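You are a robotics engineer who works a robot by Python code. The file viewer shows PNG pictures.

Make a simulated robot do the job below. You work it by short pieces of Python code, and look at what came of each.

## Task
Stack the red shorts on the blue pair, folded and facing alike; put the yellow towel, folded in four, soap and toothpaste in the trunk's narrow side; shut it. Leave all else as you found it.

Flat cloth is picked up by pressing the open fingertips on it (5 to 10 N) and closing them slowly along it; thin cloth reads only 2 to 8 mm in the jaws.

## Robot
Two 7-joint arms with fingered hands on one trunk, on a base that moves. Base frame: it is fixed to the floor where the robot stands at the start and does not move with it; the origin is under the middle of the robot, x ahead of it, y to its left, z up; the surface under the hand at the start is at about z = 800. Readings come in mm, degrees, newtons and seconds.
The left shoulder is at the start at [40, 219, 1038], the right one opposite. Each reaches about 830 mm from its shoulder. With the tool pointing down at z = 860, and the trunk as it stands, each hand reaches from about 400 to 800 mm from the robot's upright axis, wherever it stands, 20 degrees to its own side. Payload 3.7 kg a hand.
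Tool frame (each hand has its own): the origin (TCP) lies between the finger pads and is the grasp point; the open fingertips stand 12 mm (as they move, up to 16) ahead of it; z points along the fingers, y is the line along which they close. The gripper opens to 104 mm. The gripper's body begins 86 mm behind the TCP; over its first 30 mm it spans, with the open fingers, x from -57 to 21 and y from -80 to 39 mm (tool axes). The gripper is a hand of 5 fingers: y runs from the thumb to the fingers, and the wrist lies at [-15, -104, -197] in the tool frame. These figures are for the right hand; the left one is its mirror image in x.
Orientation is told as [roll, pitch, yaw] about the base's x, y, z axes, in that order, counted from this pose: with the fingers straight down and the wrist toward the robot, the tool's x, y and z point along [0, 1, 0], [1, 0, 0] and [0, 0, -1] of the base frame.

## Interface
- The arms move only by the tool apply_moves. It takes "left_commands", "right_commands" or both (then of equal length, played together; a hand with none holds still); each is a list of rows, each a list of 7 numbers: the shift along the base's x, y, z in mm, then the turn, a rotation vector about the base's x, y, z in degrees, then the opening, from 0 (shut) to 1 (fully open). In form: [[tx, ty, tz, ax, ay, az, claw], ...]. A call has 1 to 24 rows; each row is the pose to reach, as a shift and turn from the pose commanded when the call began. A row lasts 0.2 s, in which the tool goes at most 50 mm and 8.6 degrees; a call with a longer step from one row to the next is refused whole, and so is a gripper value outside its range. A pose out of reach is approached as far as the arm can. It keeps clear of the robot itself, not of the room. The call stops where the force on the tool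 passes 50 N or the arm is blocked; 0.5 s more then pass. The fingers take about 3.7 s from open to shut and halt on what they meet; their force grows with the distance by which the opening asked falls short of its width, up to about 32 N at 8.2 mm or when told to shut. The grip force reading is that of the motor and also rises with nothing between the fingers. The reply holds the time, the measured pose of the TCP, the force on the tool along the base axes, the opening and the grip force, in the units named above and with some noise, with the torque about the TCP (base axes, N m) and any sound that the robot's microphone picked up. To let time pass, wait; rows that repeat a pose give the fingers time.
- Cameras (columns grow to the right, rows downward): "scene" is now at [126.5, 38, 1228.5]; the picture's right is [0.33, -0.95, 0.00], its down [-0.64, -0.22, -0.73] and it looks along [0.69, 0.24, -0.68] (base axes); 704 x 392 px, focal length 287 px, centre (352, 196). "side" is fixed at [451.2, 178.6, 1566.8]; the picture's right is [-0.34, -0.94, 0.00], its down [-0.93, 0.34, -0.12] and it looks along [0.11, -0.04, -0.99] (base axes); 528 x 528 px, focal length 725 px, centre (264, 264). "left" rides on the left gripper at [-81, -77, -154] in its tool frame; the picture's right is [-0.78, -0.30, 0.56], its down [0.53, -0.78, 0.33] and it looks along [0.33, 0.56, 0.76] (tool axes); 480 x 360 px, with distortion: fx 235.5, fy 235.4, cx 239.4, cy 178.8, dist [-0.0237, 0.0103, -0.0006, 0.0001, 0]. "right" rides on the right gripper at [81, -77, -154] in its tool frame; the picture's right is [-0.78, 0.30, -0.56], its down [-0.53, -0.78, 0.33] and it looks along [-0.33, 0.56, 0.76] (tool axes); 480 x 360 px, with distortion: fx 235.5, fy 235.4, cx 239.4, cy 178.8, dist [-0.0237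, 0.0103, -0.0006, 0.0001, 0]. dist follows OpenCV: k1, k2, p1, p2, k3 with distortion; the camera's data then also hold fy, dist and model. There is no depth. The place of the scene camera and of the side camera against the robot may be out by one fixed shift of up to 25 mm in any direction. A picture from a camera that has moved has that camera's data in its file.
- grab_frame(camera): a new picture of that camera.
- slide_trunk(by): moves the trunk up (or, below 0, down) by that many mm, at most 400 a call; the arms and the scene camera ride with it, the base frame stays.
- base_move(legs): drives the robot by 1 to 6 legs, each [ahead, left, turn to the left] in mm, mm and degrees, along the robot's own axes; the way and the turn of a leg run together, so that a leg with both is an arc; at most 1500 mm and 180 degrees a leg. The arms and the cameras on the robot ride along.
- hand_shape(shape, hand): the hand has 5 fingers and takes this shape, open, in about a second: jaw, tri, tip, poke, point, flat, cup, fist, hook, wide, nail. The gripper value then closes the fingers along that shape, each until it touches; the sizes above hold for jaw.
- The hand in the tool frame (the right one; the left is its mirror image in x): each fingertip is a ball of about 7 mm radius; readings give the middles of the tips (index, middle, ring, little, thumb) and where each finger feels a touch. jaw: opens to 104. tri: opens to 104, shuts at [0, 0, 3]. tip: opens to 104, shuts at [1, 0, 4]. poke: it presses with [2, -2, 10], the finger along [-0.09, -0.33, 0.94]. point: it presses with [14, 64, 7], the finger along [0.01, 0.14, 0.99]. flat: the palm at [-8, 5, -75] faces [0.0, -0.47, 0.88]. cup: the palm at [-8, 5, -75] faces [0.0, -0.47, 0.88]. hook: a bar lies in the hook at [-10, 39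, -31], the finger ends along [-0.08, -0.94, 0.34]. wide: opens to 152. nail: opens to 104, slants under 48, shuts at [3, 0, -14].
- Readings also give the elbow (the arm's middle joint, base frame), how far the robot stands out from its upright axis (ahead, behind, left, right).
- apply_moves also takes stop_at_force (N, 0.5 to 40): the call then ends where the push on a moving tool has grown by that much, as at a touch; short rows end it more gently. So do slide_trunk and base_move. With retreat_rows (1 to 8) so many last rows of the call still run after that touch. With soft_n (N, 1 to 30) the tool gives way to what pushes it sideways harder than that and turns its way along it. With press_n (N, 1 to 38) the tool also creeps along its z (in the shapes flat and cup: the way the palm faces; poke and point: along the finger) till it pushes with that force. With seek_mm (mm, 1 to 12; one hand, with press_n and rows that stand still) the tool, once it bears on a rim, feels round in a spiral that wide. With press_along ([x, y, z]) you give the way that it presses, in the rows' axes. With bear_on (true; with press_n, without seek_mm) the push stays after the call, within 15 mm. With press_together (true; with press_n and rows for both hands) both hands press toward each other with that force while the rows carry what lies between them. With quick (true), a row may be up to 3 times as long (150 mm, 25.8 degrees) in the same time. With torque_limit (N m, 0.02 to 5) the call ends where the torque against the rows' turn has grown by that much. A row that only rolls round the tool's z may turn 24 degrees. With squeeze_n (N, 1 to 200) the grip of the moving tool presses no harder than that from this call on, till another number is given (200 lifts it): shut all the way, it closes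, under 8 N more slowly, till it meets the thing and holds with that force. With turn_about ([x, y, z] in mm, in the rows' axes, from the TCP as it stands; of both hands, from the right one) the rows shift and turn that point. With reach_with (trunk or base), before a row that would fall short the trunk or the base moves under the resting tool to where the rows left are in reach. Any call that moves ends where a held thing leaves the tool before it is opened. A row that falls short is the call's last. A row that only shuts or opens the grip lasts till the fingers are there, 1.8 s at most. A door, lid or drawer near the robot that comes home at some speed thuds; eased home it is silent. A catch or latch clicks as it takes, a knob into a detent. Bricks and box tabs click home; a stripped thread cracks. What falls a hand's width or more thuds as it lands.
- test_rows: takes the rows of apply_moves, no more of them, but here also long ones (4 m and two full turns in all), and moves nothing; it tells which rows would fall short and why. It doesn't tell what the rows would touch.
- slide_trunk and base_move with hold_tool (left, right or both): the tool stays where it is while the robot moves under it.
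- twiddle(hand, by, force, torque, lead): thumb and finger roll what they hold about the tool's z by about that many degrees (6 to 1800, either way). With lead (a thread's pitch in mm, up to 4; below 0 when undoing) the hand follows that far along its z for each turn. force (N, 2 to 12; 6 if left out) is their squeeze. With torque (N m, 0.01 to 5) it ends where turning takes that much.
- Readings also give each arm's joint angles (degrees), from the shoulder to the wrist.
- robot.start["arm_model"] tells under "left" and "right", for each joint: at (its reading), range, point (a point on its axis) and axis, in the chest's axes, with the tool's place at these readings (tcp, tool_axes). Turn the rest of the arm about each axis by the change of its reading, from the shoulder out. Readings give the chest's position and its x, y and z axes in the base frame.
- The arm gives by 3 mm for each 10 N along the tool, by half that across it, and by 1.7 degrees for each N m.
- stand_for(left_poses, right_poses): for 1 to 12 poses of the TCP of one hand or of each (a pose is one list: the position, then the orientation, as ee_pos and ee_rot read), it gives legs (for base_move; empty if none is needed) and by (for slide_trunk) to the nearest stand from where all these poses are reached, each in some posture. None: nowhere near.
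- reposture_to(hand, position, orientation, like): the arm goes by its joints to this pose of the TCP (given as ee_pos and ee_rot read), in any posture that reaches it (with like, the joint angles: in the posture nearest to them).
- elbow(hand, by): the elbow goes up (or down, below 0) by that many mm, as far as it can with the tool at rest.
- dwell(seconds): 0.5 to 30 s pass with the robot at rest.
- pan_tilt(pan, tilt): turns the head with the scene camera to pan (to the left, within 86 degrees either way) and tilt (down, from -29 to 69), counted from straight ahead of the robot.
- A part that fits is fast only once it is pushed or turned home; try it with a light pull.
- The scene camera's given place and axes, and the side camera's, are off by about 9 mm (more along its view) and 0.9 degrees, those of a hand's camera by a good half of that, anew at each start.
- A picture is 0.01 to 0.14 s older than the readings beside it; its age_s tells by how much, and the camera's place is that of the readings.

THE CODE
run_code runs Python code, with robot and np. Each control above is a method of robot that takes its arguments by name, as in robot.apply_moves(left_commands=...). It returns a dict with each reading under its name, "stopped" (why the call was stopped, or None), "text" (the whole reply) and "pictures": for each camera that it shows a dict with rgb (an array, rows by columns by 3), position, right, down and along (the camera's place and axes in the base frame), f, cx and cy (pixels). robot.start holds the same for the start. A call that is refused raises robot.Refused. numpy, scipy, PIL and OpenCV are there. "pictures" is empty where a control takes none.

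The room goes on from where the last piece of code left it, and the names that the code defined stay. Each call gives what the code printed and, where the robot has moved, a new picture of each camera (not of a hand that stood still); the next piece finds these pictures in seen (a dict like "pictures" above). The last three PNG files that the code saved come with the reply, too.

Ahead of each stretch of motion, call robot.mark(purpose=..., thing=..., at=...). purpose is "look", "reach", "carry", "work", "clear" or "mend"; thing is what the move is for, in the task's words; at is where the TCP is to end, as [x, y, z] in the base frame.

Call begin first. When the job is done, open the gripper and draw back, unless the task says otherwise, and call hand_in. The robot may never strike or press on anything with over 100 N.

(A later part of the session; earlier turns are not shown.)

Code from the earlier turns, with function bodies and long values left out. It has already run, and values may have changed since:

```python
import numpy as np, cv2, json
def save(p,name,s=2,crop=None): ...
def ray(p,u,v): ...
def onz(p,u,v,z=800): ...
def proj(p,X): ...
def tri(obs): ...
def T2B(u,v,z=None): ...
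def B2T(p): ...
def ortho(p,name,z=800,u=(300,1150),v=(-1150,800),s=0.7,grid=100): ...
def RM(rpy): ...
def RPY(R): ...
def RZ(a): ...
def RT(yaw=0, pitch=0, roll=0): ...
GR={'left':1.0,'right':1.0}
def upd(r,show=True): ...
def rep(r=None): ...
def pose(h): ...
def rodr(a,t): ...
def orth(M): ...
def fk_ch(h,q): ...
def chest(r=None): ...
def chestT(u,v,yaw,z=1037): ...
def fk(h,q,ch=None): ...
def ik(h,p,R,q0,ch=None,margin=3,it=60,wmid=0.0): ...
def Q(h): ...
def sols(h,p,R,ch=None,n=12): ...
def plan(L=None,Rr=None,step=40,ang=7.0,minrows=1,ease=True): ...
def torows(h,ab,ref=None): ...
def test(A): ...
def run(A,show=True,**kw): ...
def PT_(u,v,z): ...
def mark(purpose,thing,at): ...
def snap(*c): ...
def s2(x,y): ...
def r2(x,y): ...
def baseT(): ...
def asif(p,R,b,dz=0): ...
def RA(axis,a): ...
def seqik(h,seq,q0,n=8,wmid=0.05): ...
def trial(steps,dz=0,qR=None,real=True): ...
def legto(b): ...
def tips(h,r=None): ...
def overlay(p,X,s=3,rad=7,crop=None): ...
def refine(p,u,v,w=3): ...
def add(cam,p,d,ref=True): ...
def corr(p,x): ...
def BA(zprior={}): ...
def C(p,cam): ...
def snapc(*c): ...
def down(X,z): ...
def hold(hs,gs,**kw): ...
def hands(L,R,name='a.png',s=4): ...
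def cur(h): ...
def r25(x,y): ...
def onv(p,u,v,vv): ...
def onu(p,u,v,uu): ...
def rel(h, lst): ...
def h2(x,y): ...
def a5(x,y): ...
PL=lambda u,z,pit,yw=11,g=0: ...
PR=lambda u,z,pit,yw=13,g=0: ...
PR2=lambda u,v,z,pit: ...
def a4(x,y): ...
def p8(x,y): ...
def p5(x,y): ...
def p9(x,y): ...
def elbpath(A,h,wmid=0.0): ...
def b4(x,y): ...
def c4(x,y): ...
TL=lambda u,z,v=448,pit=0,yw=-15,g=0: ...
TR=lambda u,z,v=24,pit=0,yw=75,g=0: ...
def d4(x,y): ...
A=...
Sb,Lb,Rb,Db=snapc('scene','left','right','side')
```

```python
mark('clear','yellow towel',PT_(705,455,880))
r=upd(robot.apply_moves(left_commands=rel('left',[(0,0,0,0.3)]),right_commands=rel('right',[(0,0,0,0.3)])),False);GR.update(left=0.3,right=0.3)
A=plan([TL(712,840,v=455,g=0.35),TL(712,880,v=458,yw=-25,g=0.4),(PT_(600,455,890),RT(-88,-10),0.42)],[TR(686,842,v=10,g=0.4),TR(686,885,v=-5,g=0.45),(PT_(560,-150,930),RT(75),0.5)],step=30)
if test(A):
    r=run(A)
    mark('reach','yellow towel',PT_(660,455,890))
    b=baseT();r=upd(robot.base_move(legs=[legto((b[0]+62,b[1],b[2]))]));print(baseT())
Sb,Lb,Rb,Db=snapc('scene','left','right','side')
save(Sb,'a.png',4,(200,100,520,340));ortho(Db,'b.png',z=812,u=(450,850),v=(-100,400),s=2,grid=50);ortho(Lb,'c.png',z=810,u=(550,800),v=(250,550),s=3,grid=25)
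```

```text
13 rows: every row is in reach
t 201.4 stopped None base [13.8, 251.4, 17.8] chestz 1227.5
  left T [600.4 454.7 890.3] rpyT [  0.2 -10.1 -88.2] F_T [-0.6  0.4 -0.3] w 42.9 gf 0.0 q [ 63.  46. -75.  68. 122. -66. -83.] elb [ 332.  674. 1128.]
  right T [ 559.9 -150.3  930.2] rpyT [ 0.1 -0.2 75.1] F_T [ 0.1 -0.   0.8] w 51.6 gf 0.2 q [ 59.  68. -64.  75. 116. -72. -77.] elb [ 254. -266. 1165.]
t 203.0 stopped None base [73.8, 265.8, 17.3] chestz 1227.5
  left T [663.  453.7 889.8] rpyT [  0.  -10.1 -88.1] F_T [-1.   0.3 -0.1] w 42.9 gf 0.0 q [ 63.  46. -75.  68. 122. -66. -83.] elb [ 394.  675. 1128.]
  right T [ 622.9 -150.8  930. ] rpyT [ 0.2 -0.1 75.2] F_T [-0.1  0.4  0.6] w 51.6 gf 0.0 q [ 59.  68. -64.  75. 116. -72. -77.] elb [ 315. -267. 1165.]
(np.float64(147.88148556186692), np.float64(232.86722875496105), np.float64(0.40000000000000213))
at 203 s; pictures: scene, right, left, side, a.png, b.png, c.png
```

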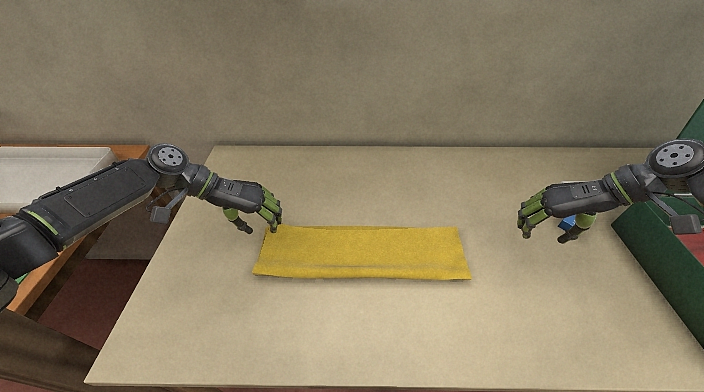

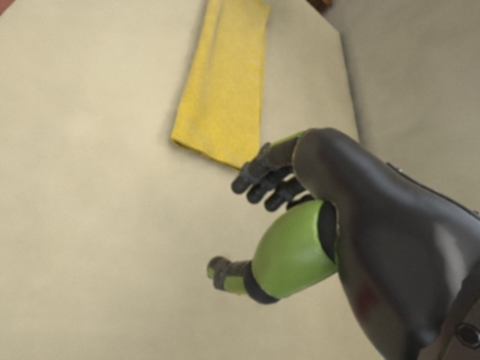

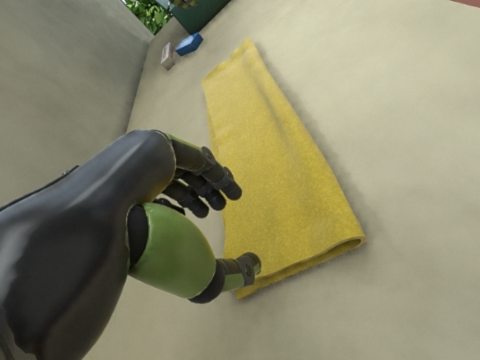

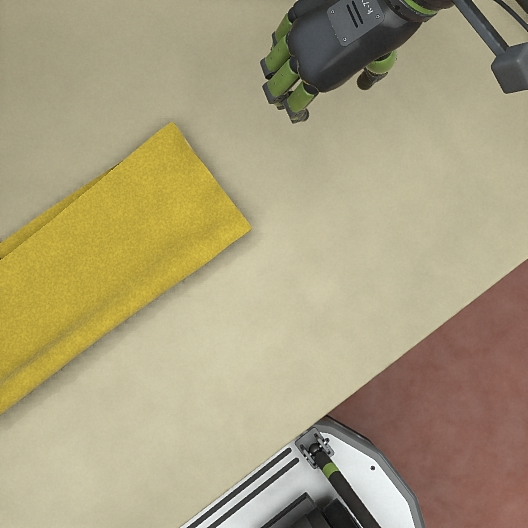

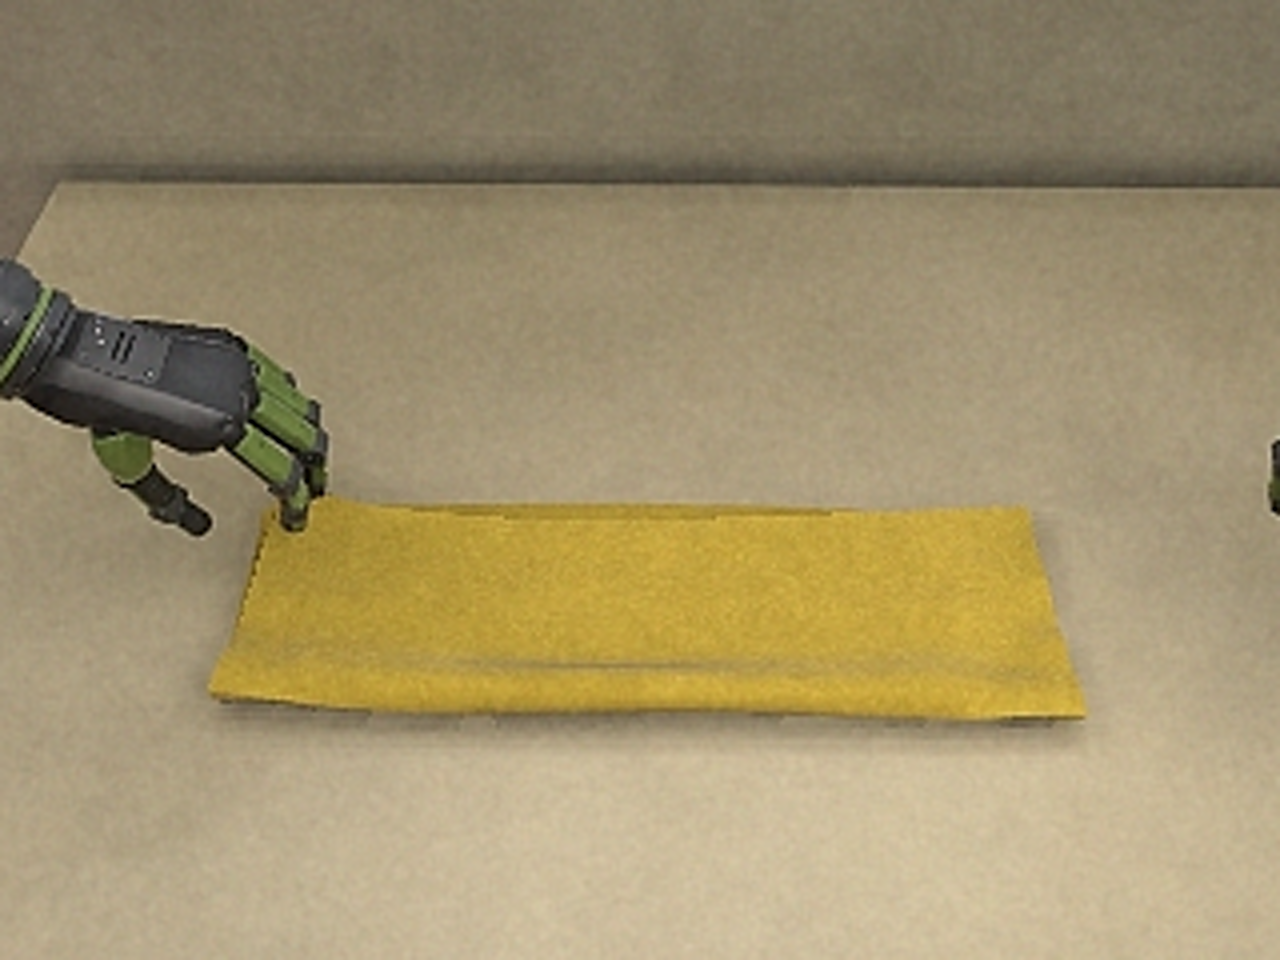

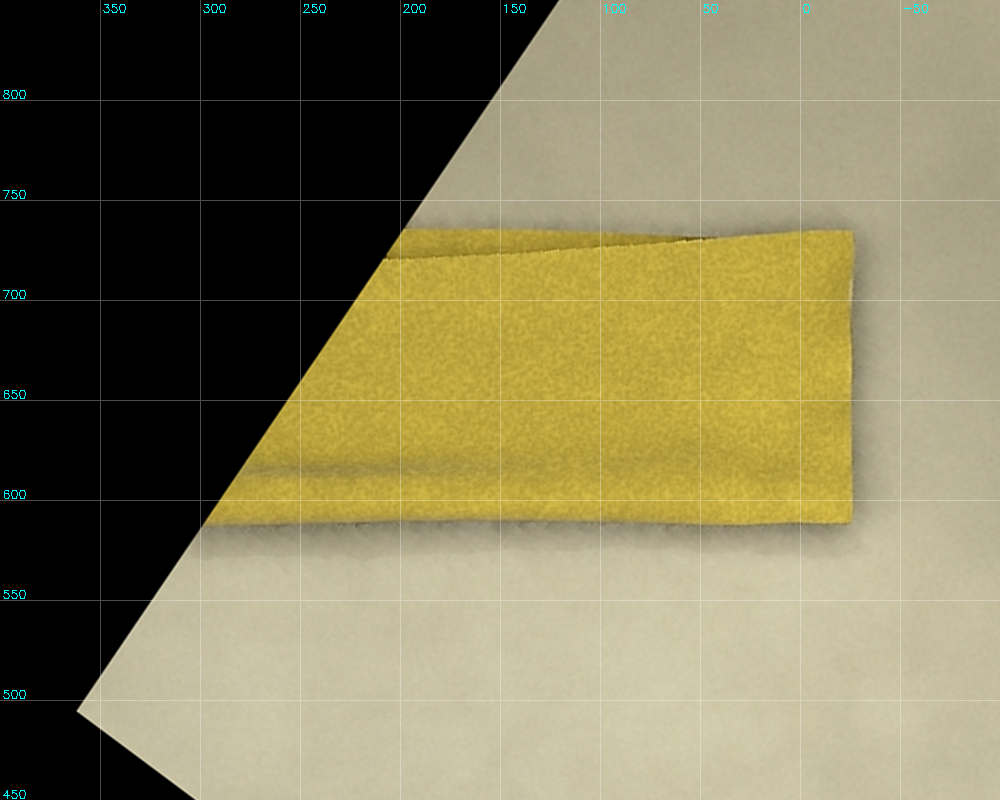

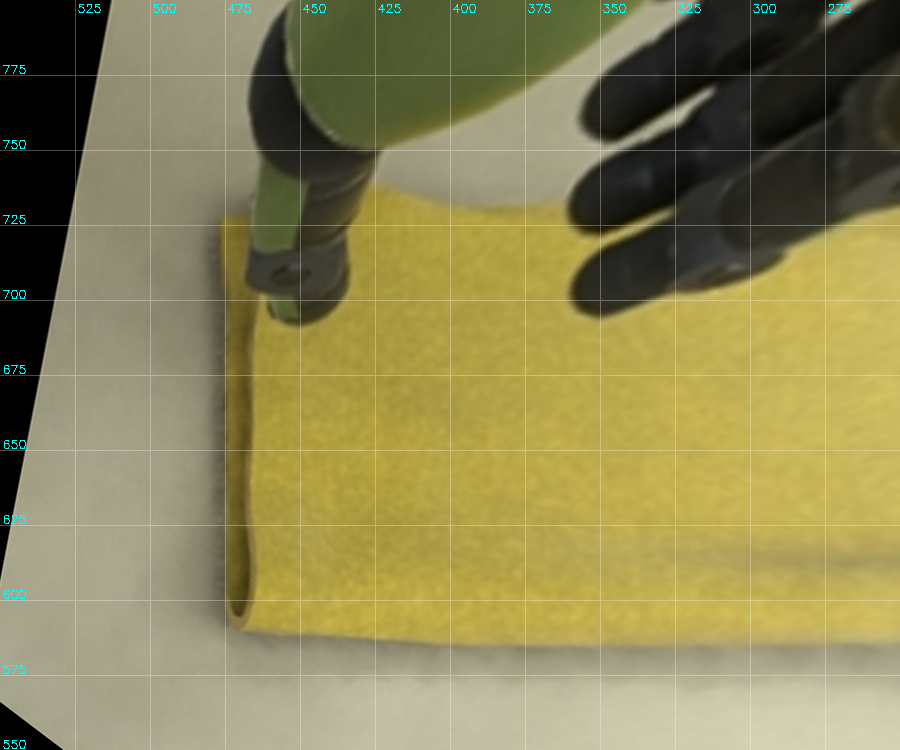

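```python
mark('reach','yellow towel',PT_(668,456,818))
A=plan([(PT_(668,456,824),RT(-90,-8),0.48)],step=18);r=run(A,show=False)
r=hold(['left'],[0.48]*6,press_n=6);rep();print([B2T(x) for x in tips('left')])
Sb,Lb=snapc('scene','left');save(Lb,'a.png',4,(130,110,380,330));save(Sb,'b.png',8,(210,190,330,290))
```

```text
t 205.8 stopped None base [73.6, 265.7, 17.3] chestz 1227.6
  left T [667.2 454.6 817.8] rpyT [  0.   -7.7 -90. ] F_T [-1.3  0.9  6.1] w 49.5 gf 0.0 q [ 58.  38. -74.  55. 120. -67. -92.] elb [ 408.  640. 1096.]
  right T [ 621.4 -151.3  930.2] rpyT [ 0.2 -0.2 75.1] F_T [-0.3  0.6  0. ] w 51.6 gf 0.0 q [ 59.  67. -64.  75. 116. -73. -77.] elb [ 316. -267. 1164.]
  >> left_touch: [-, -, -, -, [-4.0, -37.4, 12.6]]
[array([661.2, 423.7, 817.5]), array([678.7, 423. , 818.4]), array([695.3, 422.8, 822.1]), array([709.9, 422.2, 833.6]), array([667. , 486.3, 810.7])]
at 206 s; pictures: scene, left, side, a.png, b.png
```

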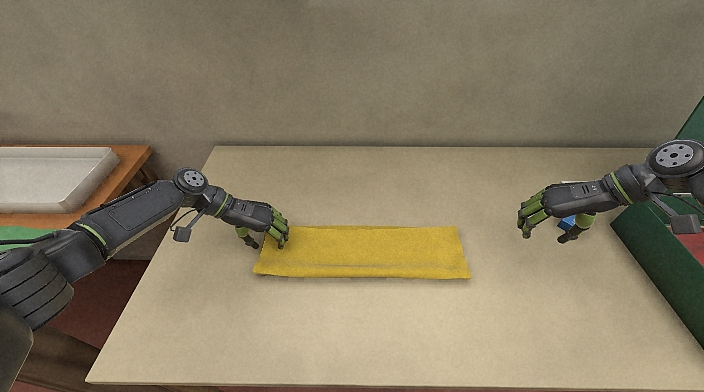

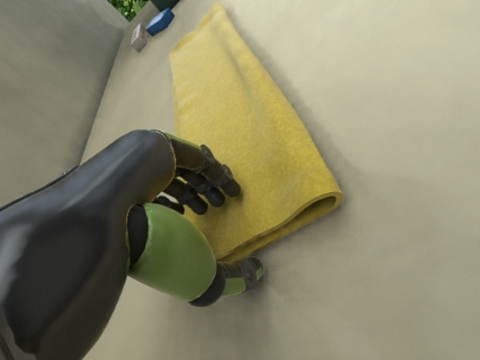

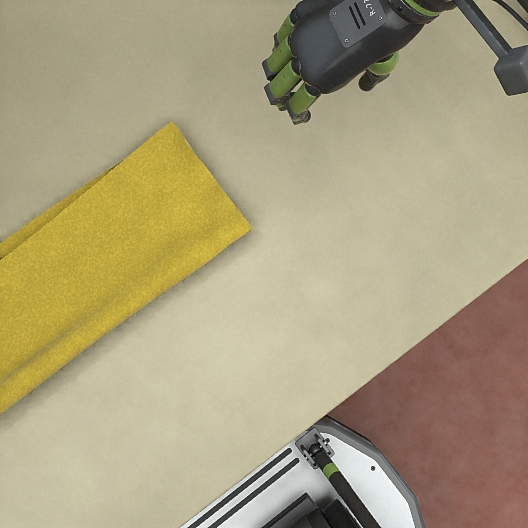

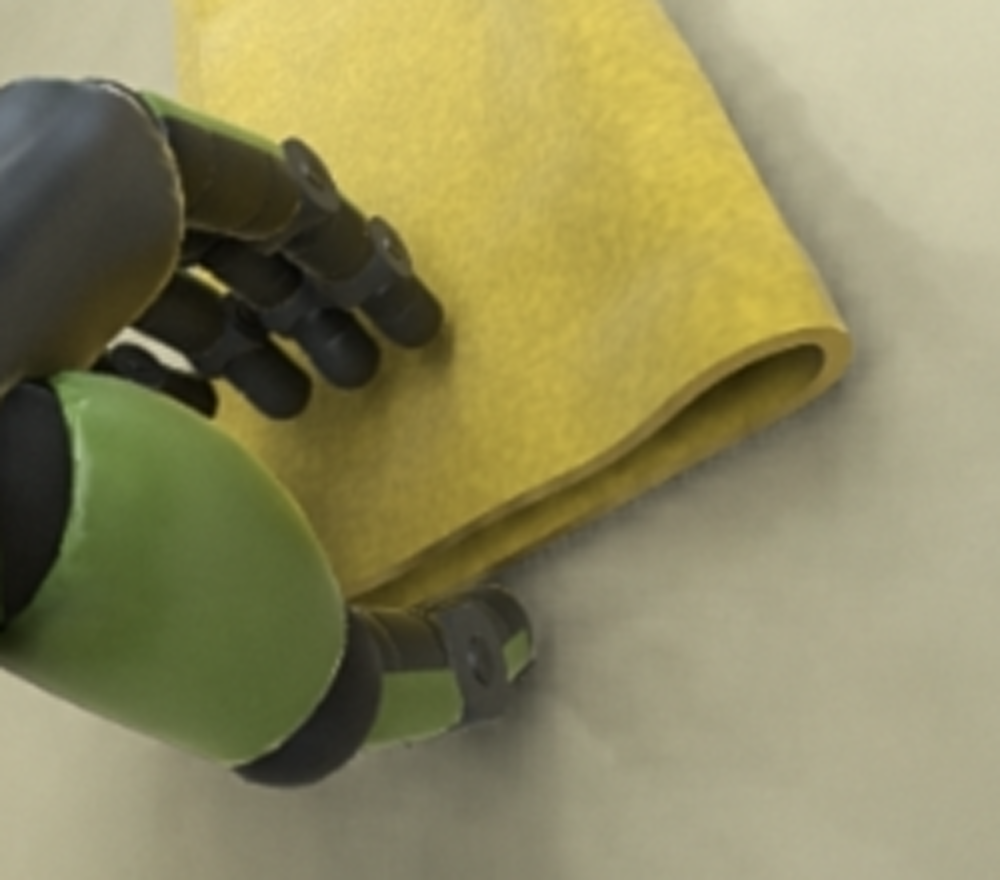

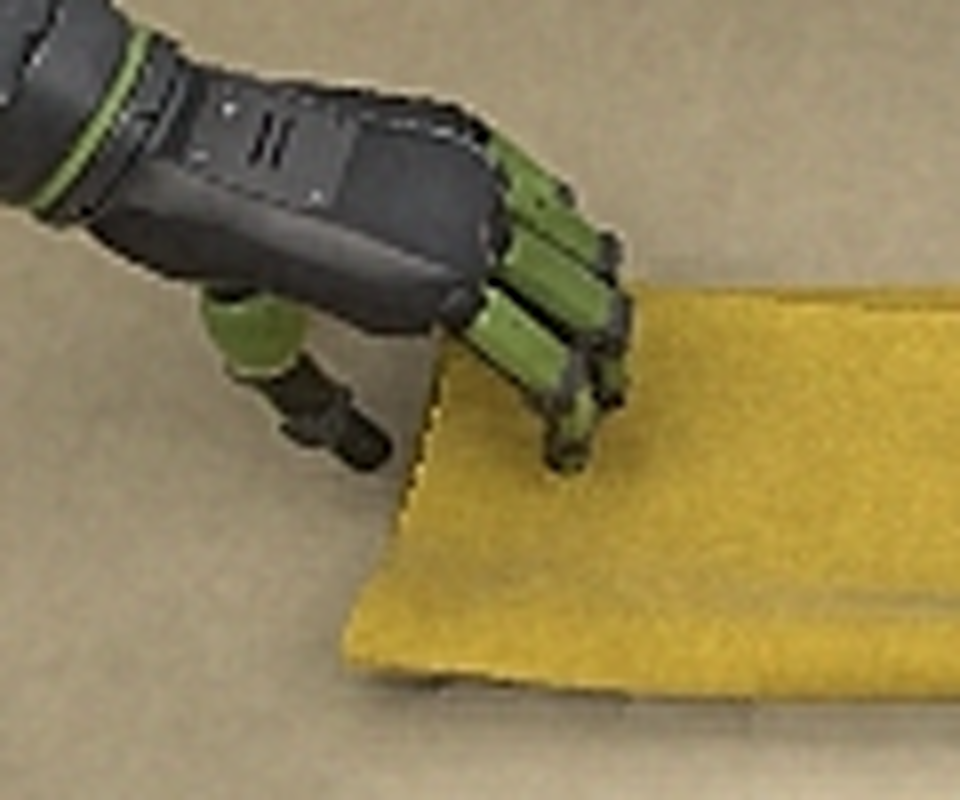

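```python
mark('work','yellow towel',PT_(667,435,817))
gs=np.linspace(0.48,0,13)[1:]
rows=rel('left',[(0,-min(20,(0.48-g)*52),0,g) for g in gs]+[(0,-20,0,0)]*3)
r=upd(robot.apply_moves(left_commands=rows,press_n=7));GR['left']=0
Sb,Lb=snapc('scene','left');save(Lb,'a.png',4,(130,110,380,330));save(Sb,'b.png',8,(210,190,330,290))
```

```text
t 209.3 stopped None base [73.5, 265.7, 17.3] chestz 1227.6
  left T [667.  433.7 815.6] rpyT [  0.1  -8.2 -90.2] F_T [-0.6  0.5  7.1] w 6.3 gf 31.3 q [ 58.  37. -74.  56. 119. -65. -91.] elb [ 411.  634. 1091.]
  right T [ 621.  -151.4  930.7] rpyT [ 0.2 -0.2 75.1] F_T [-0.   0.5  0. ] w 51.6 gf 0.2 q [ 59.  67. -64.  75. 116. -73. -77.] elb [ 316. -267. 1164.]
at 210 s; pictures: scene, left, side, a.png, b.png
```

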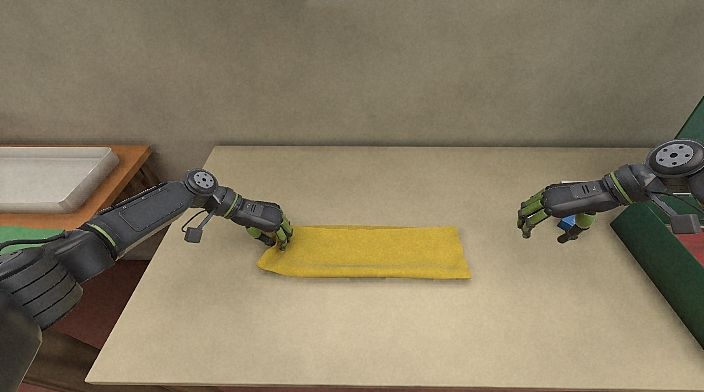

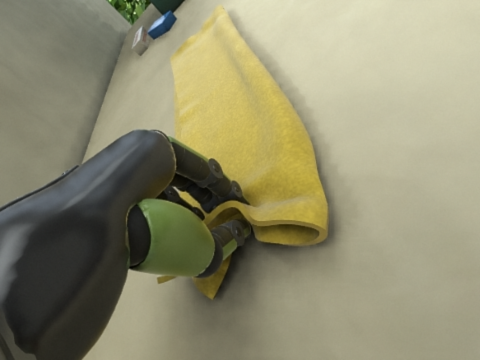

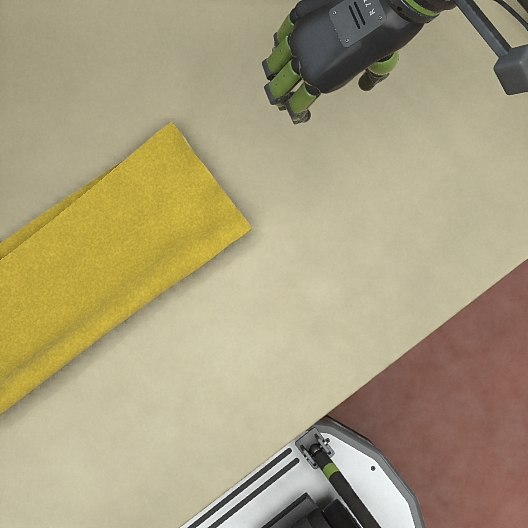

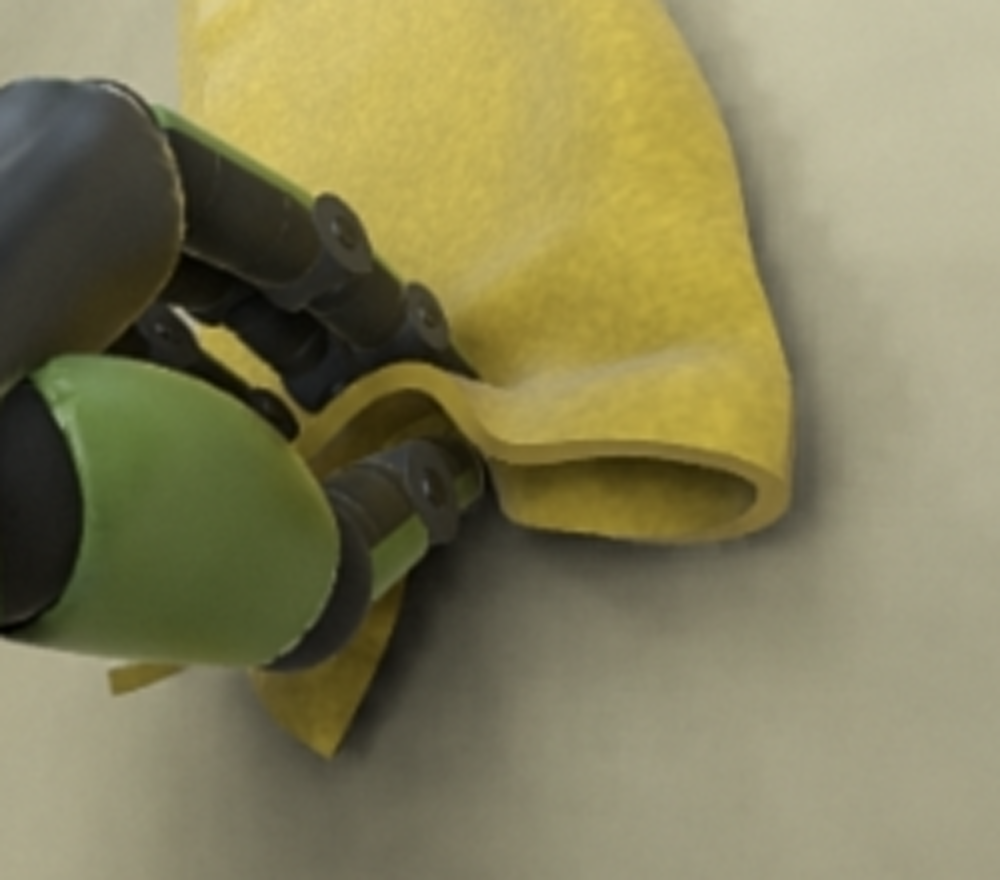

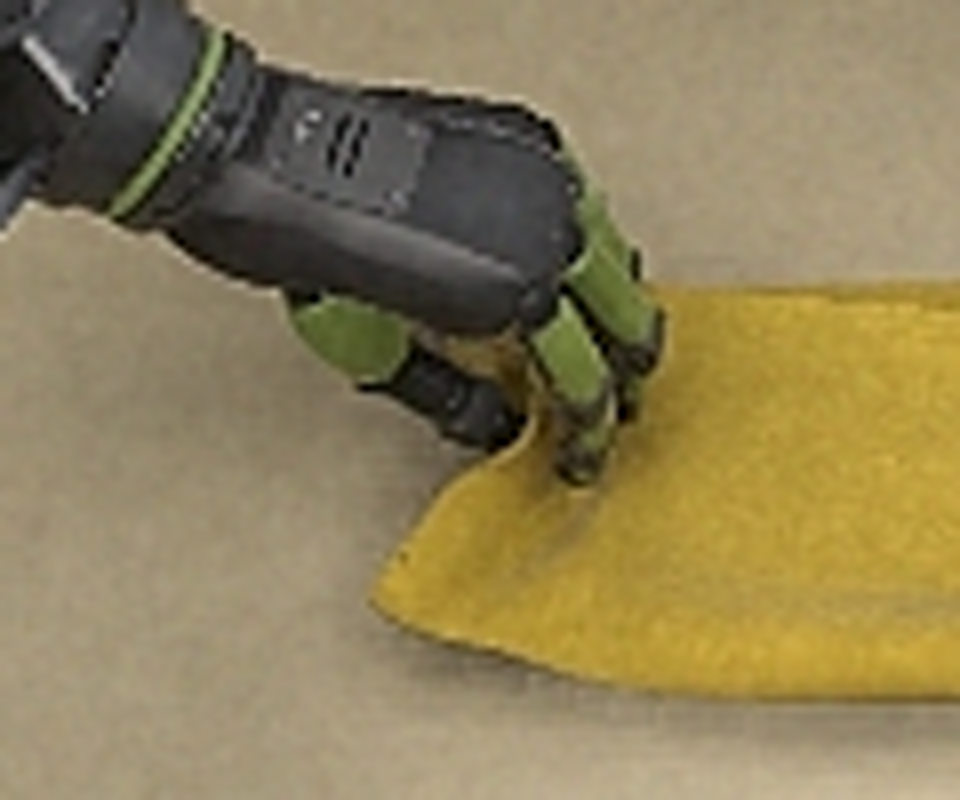

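```python
mark('work','yellow towel',PT_(667,385,915))
A=plan([(PT_(667,428,845),RT(-90,-6)),(PT_(667,385,915),RT(-90,0))],step=16);r=run(A)
Sb,Lb,Rb=snapc('scene','left','right');save(Lb,'a.png',4,(130,110,380,330));save(Sb,'b.png',8,(210,170,360,290))
```

```text
t 212.5 stopped None base [73.6, 265.7, 17.3] chestz 1227.6
  left T [667.4 386.  911.2] rpyT [ -0.1   0.2 -89.8] F_T [-0.9 -0.2 -0.3] w 4.5 gf 31.8 q [ 70.  39. -80.  75. 109. -65. -64.] elb [ 430.  642. 1145.]
  right T [ 621.6 -151.2  930.5] rpyT [ 0.2 -0.2 75.1] F_T [-0.3  0.1 -0.1] w 51.6 gf 0.1 q [ 59.  68. -64.  75. 116. -72. -77.] elb [ 315. -267. 1165.]
at 213 s; pictures: scene, left, side, a.png, b.png
```

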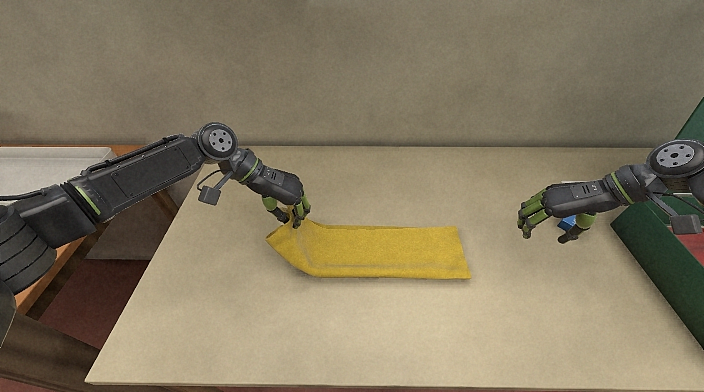

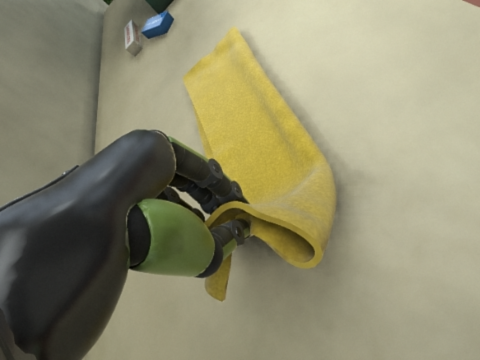

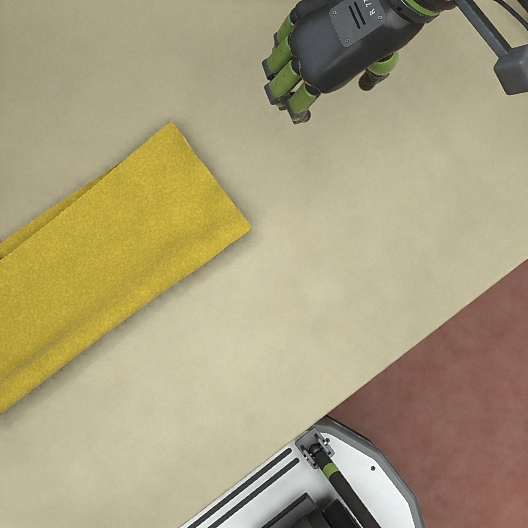

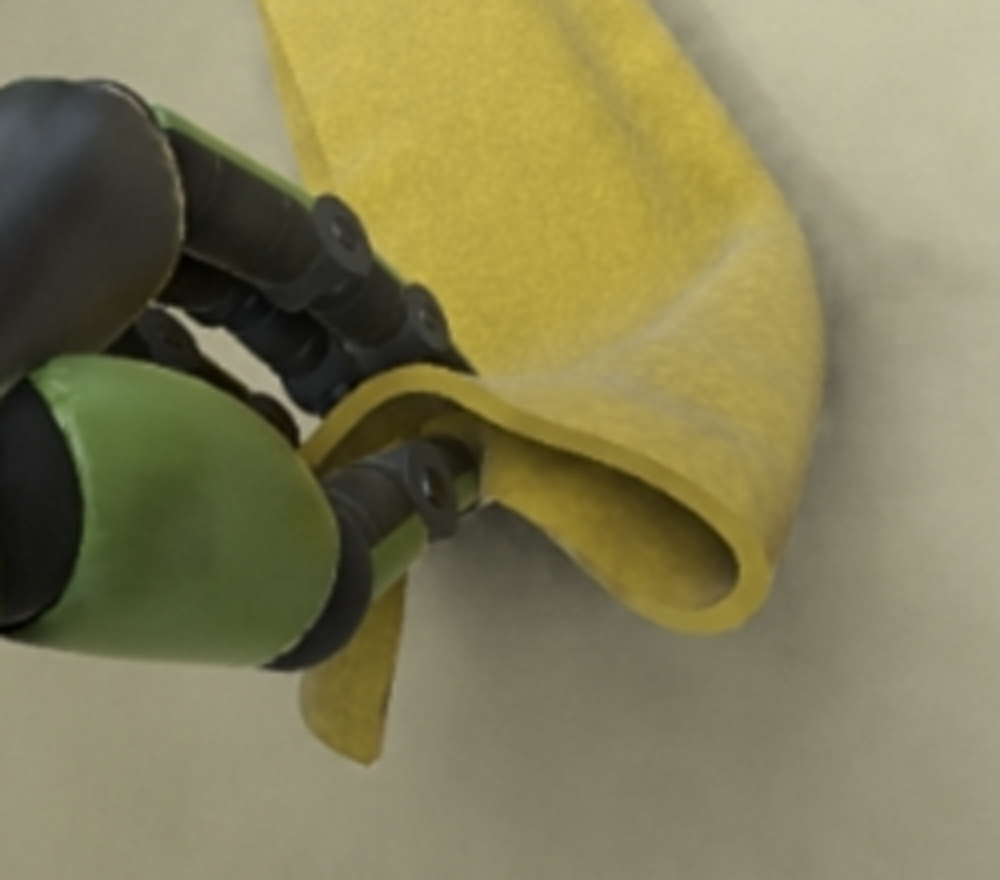

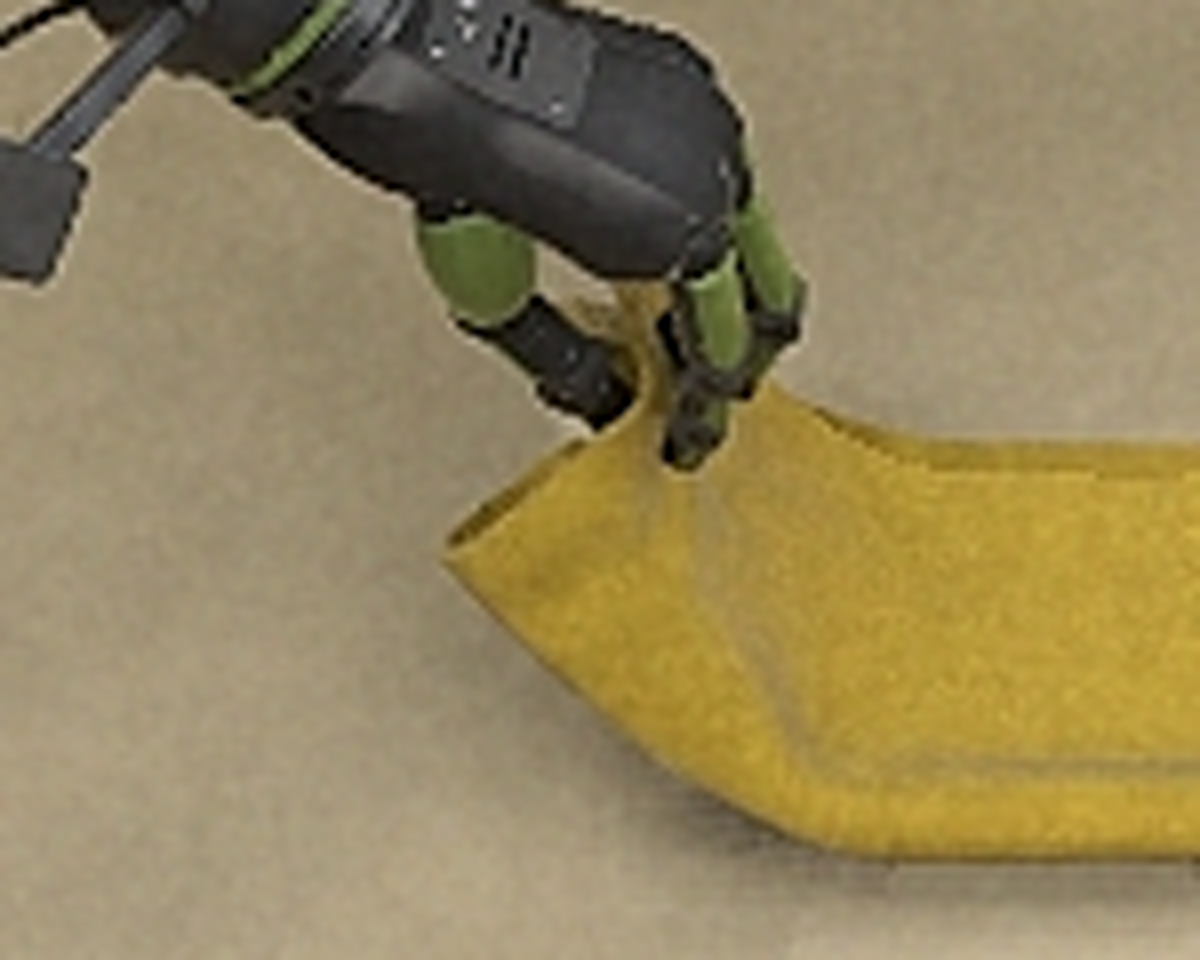

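```python
mark('work','yellow towel',PT_(667,45,846))
A=plan([(PT_(667,310,965),RT(-90,8))],step=22);r=run(A,show=False)
b=baseT();r=upd(robot.base_move(legs=[legto((b[0],b[1]-150,0))]));print(baseT())
A=plan([(PT_(666,95,915),RT(-90,16)),(PT_(666,45,848),RT(-90,22))],step=20)
if test(A): r=run(A)
Sb,Lb,Rb,Db=snapc('scene','left','right','side');save(Lb,'a.png',2);save(Sb,'b.png',6,(240,170,440,300));save(Rb,'c.png',2)
```

```text
t 216.3 stopped None base [117.3, 124.7, 17.1] chestz 1227.7
  left T [668.9 154.9 964.8] rpyT [ -0.1   8.2 -90.6] F_T [-1.   0.  -0.1] w 3.6 gf 32.6 q [ 80.  28. -84.  77. 102. -68. -46.] elb [ 473.  439. 1182.]
  right T [ 620.  -305.7  929.8] rpyT [ 0.2 -0.3 74.7] F_T [-0.1  0.1  0.3] w 51.6 gf 0.0 q [ 59.  68. -64.  75. 116. -72. -77.] elb [ 313. -418. 1165.]
(np.float64(148.4847969516594), np.float64(85.21528662290862), np.float64(0.20000000000000284))
10 rows: every row is in reach
t 219.4 stopped None base [117.2, 124.7, 17.1] chestz 1228.7
  left T [665.4  46.7 847.7] rpyT [ -0.1  22.2 -90. ] F_T [-1.4  0.1  0.1] w 3.6 gf 31.6 q [ 74.   0. -94.  52.  90. -65. -40.] elb [ 493.  288. 1142.]
  right T [ 620.2 -304.5  930.3] rpyT [ 0.2 -0.2 74.7] F_T [0.  0.  0.3] w 51.6 gf 0.1 q [ 59.  68. -64.  75. 116. -72. -77.] elb [ 313. -417. 1165.]
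at 220 s; pictures: scene, right, left, side, a.png, b.png, c.png
```

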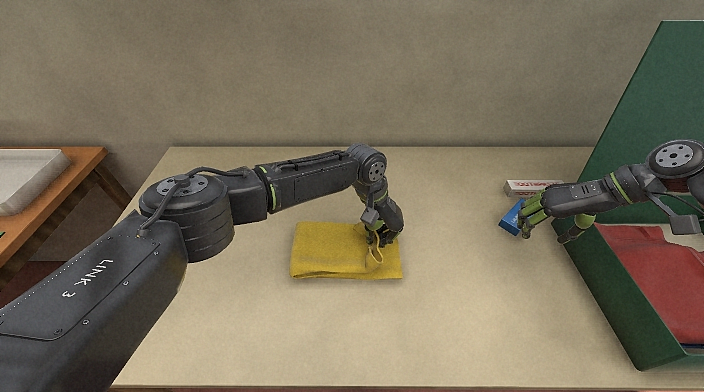

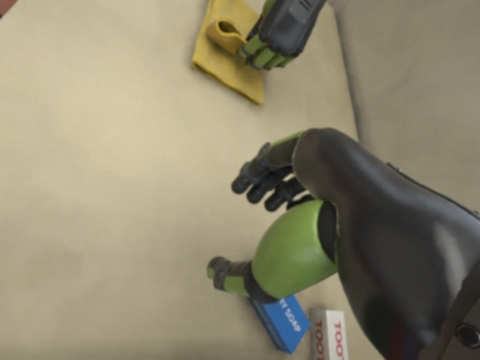

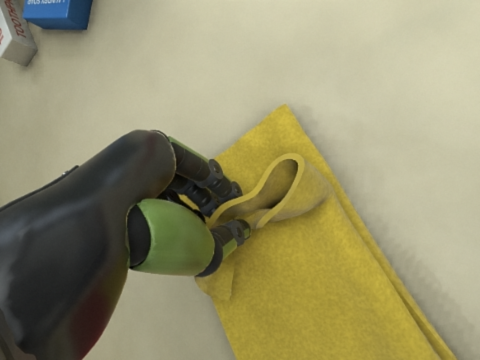

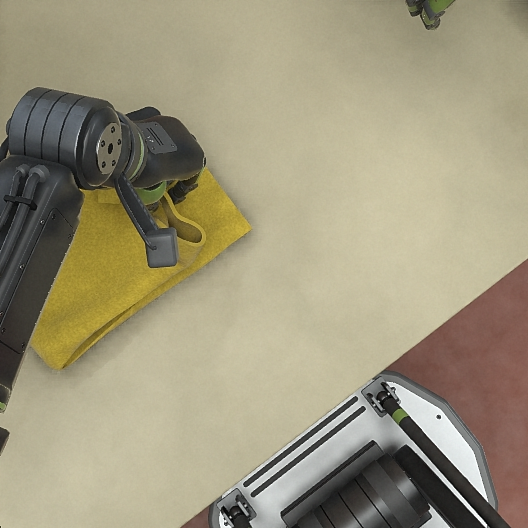

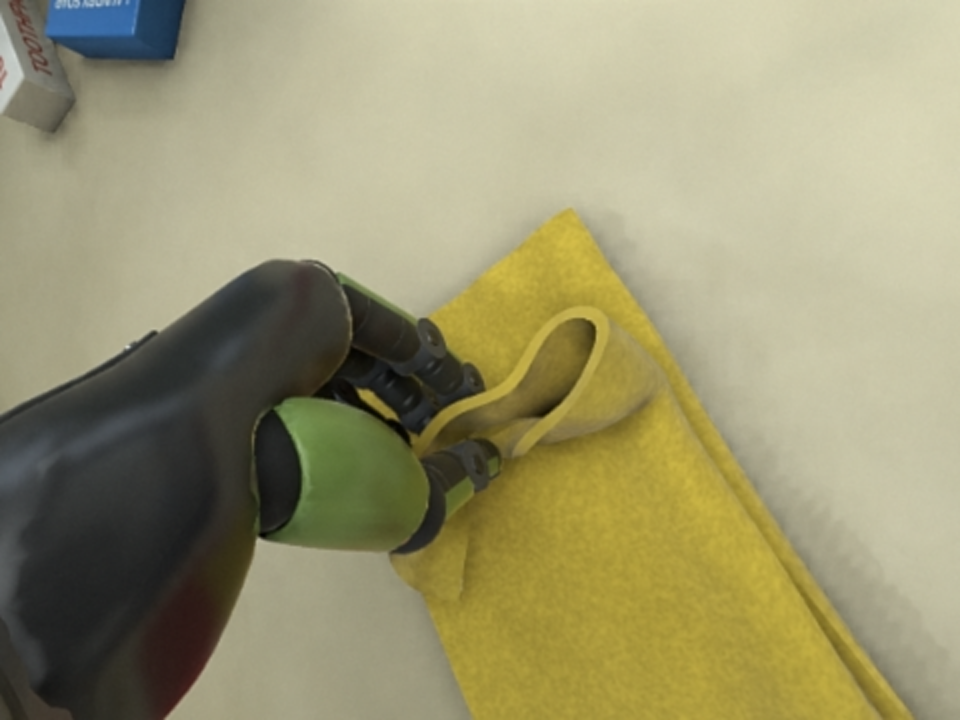

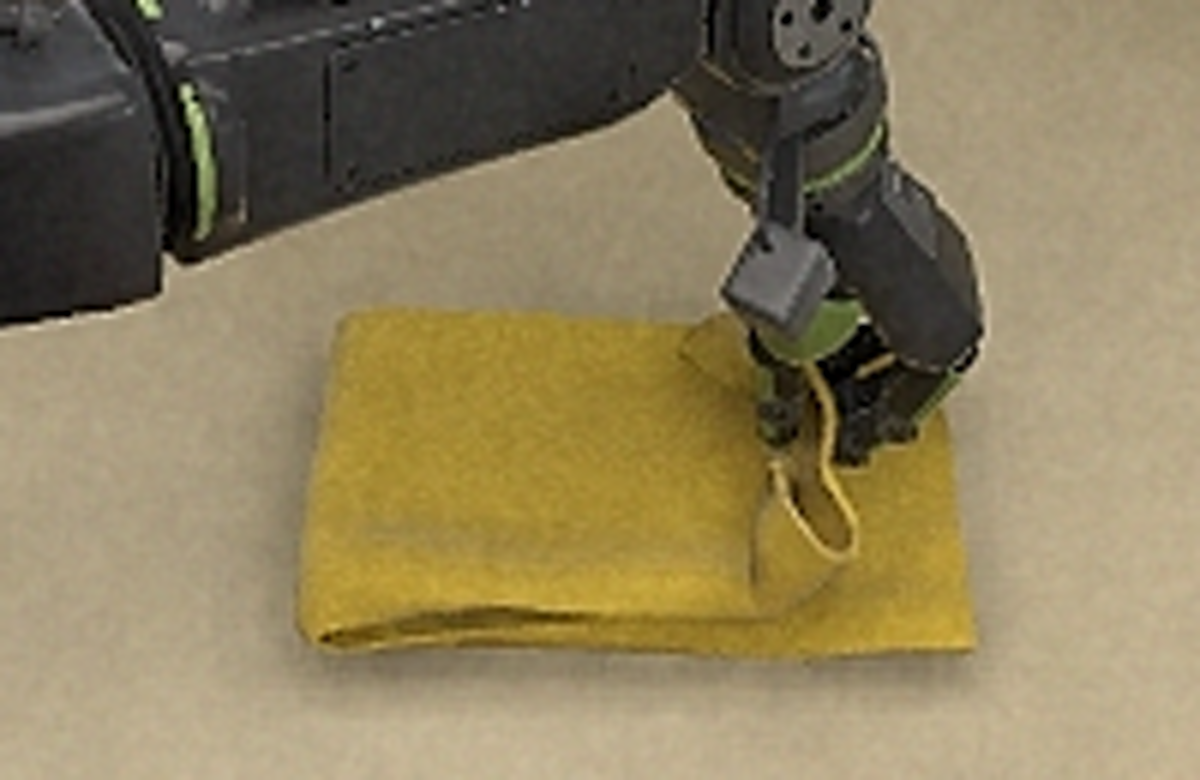

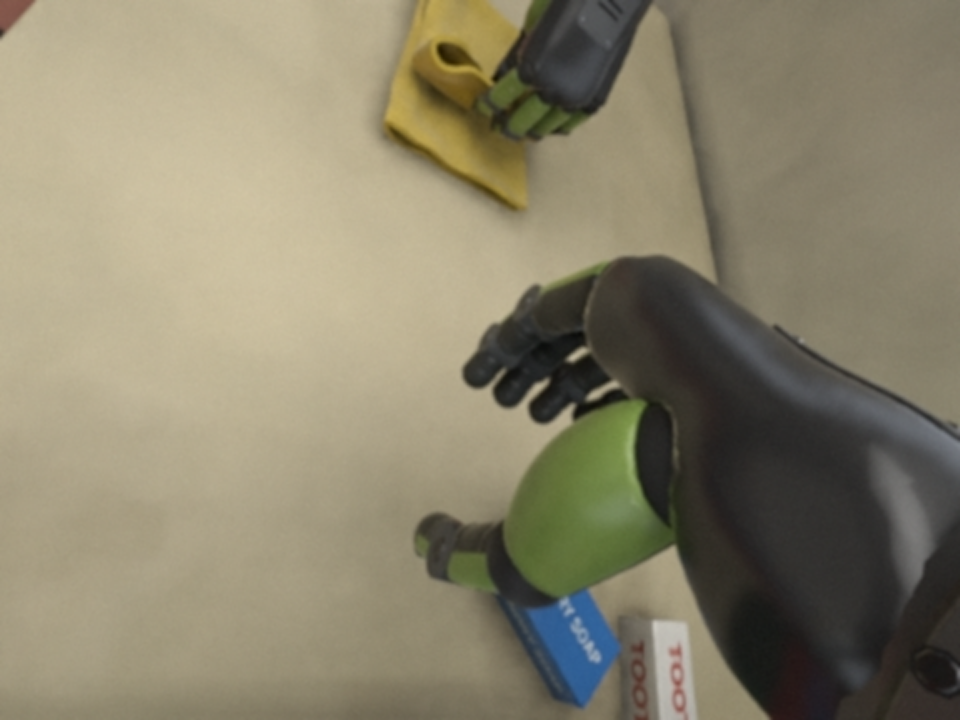

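```python
print('fold',B2T(onz(Db,58,369,812)),B2T(onz(Db,31,345,818)),B2T(onz(Sb,240+300/6,170+610/6,815)),B2T(onz(Sb,240+342/6,170+318/6,818)),'end',B2T(onz(Db,250,228,808)))
mark('work','yellow towel',PT_(658,28,842))
A=plan([(PT_(658,30,842),RT(-90,25))],step=10)
if test(A): r=run(A)
mark('clear','yellow towel',PT_(655,-20,880))
r=upd(robot.apply_moves(left_commands=rel('left',[(0,0,0,0.35)])),False);GR['left']=0.35
A=plan([(PT_(658,0,848),RT(-90,18),0.4),(PT_(658,-25,858),RT(-90,10),0.4),(PT_(650,-10,920),RT(-85,0),0.4),(PT_(620,200,980),RT(-55,0),0.4)],step=25)
if test(A): r=run(A)
Sb,Lb,Rb,Db=snapc('scene','left','right','side');save(Sb,'b.png',6,(240,170,440,300));ortho(Db,'c.png',z=815,u=(500,800),v=(-100,300),s=2.5,grid=50)
```

```text
fold [589.9 224.2 812. ] [625.9 231.2 818. ] [602.2 226.4 815. ] [739.9 230.  818. ] end [590.5 -24.4 808. ]
3 rows: every row is in reach
t 220.8 stopped None base [117.2, 124.7, 17.1] chestz 1227.5
  left T [658.8  29.4 841.9] rpyT [  0.2  24.6 -89.9] F_T [-1.2 -0.1  0.3] w 3.6 gf 31.6 q [ 73.  -4. -93.  49.  86. -67. -38.] elb [ 489.  265. 1135.]
  right T [ 620.2 -304.7  930.3] rpyT [ 0.2 -0.2 74.7] F_T [0.1 0.2 0.3] w 51.6 gf 0.0 q [ 59.  68. -64.  75. 116. -72. -77.] elb [ 313. -417. 1165.]
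16 rows: every row is in reach
t 225.5 stopped None base [117.2, 124.7, 17.1] chestz 1227.3
  left T [619.2 200.5 980.3] rpyT [  0.1  -0.2 -55.1] F_T [-0.5  0.  -0.2] w 41.1 gf 0.0 q [ 76.  50. -81. 110.  78. -54.   5.] elb [ 401.  537. 1176.]
  right T [ 619.8 -304.2  930.4] rpyT [ 0.2 -0.2 74.7] F_T [-0.1  0.1  0.1] w 51.6 gf 0.1 q [ 59.  68. -64.  75. 116. -73. -77.] elb [ 313. -417. 1164.]
at 225 s; pictures: scene, left, side, b.png, c.png
```

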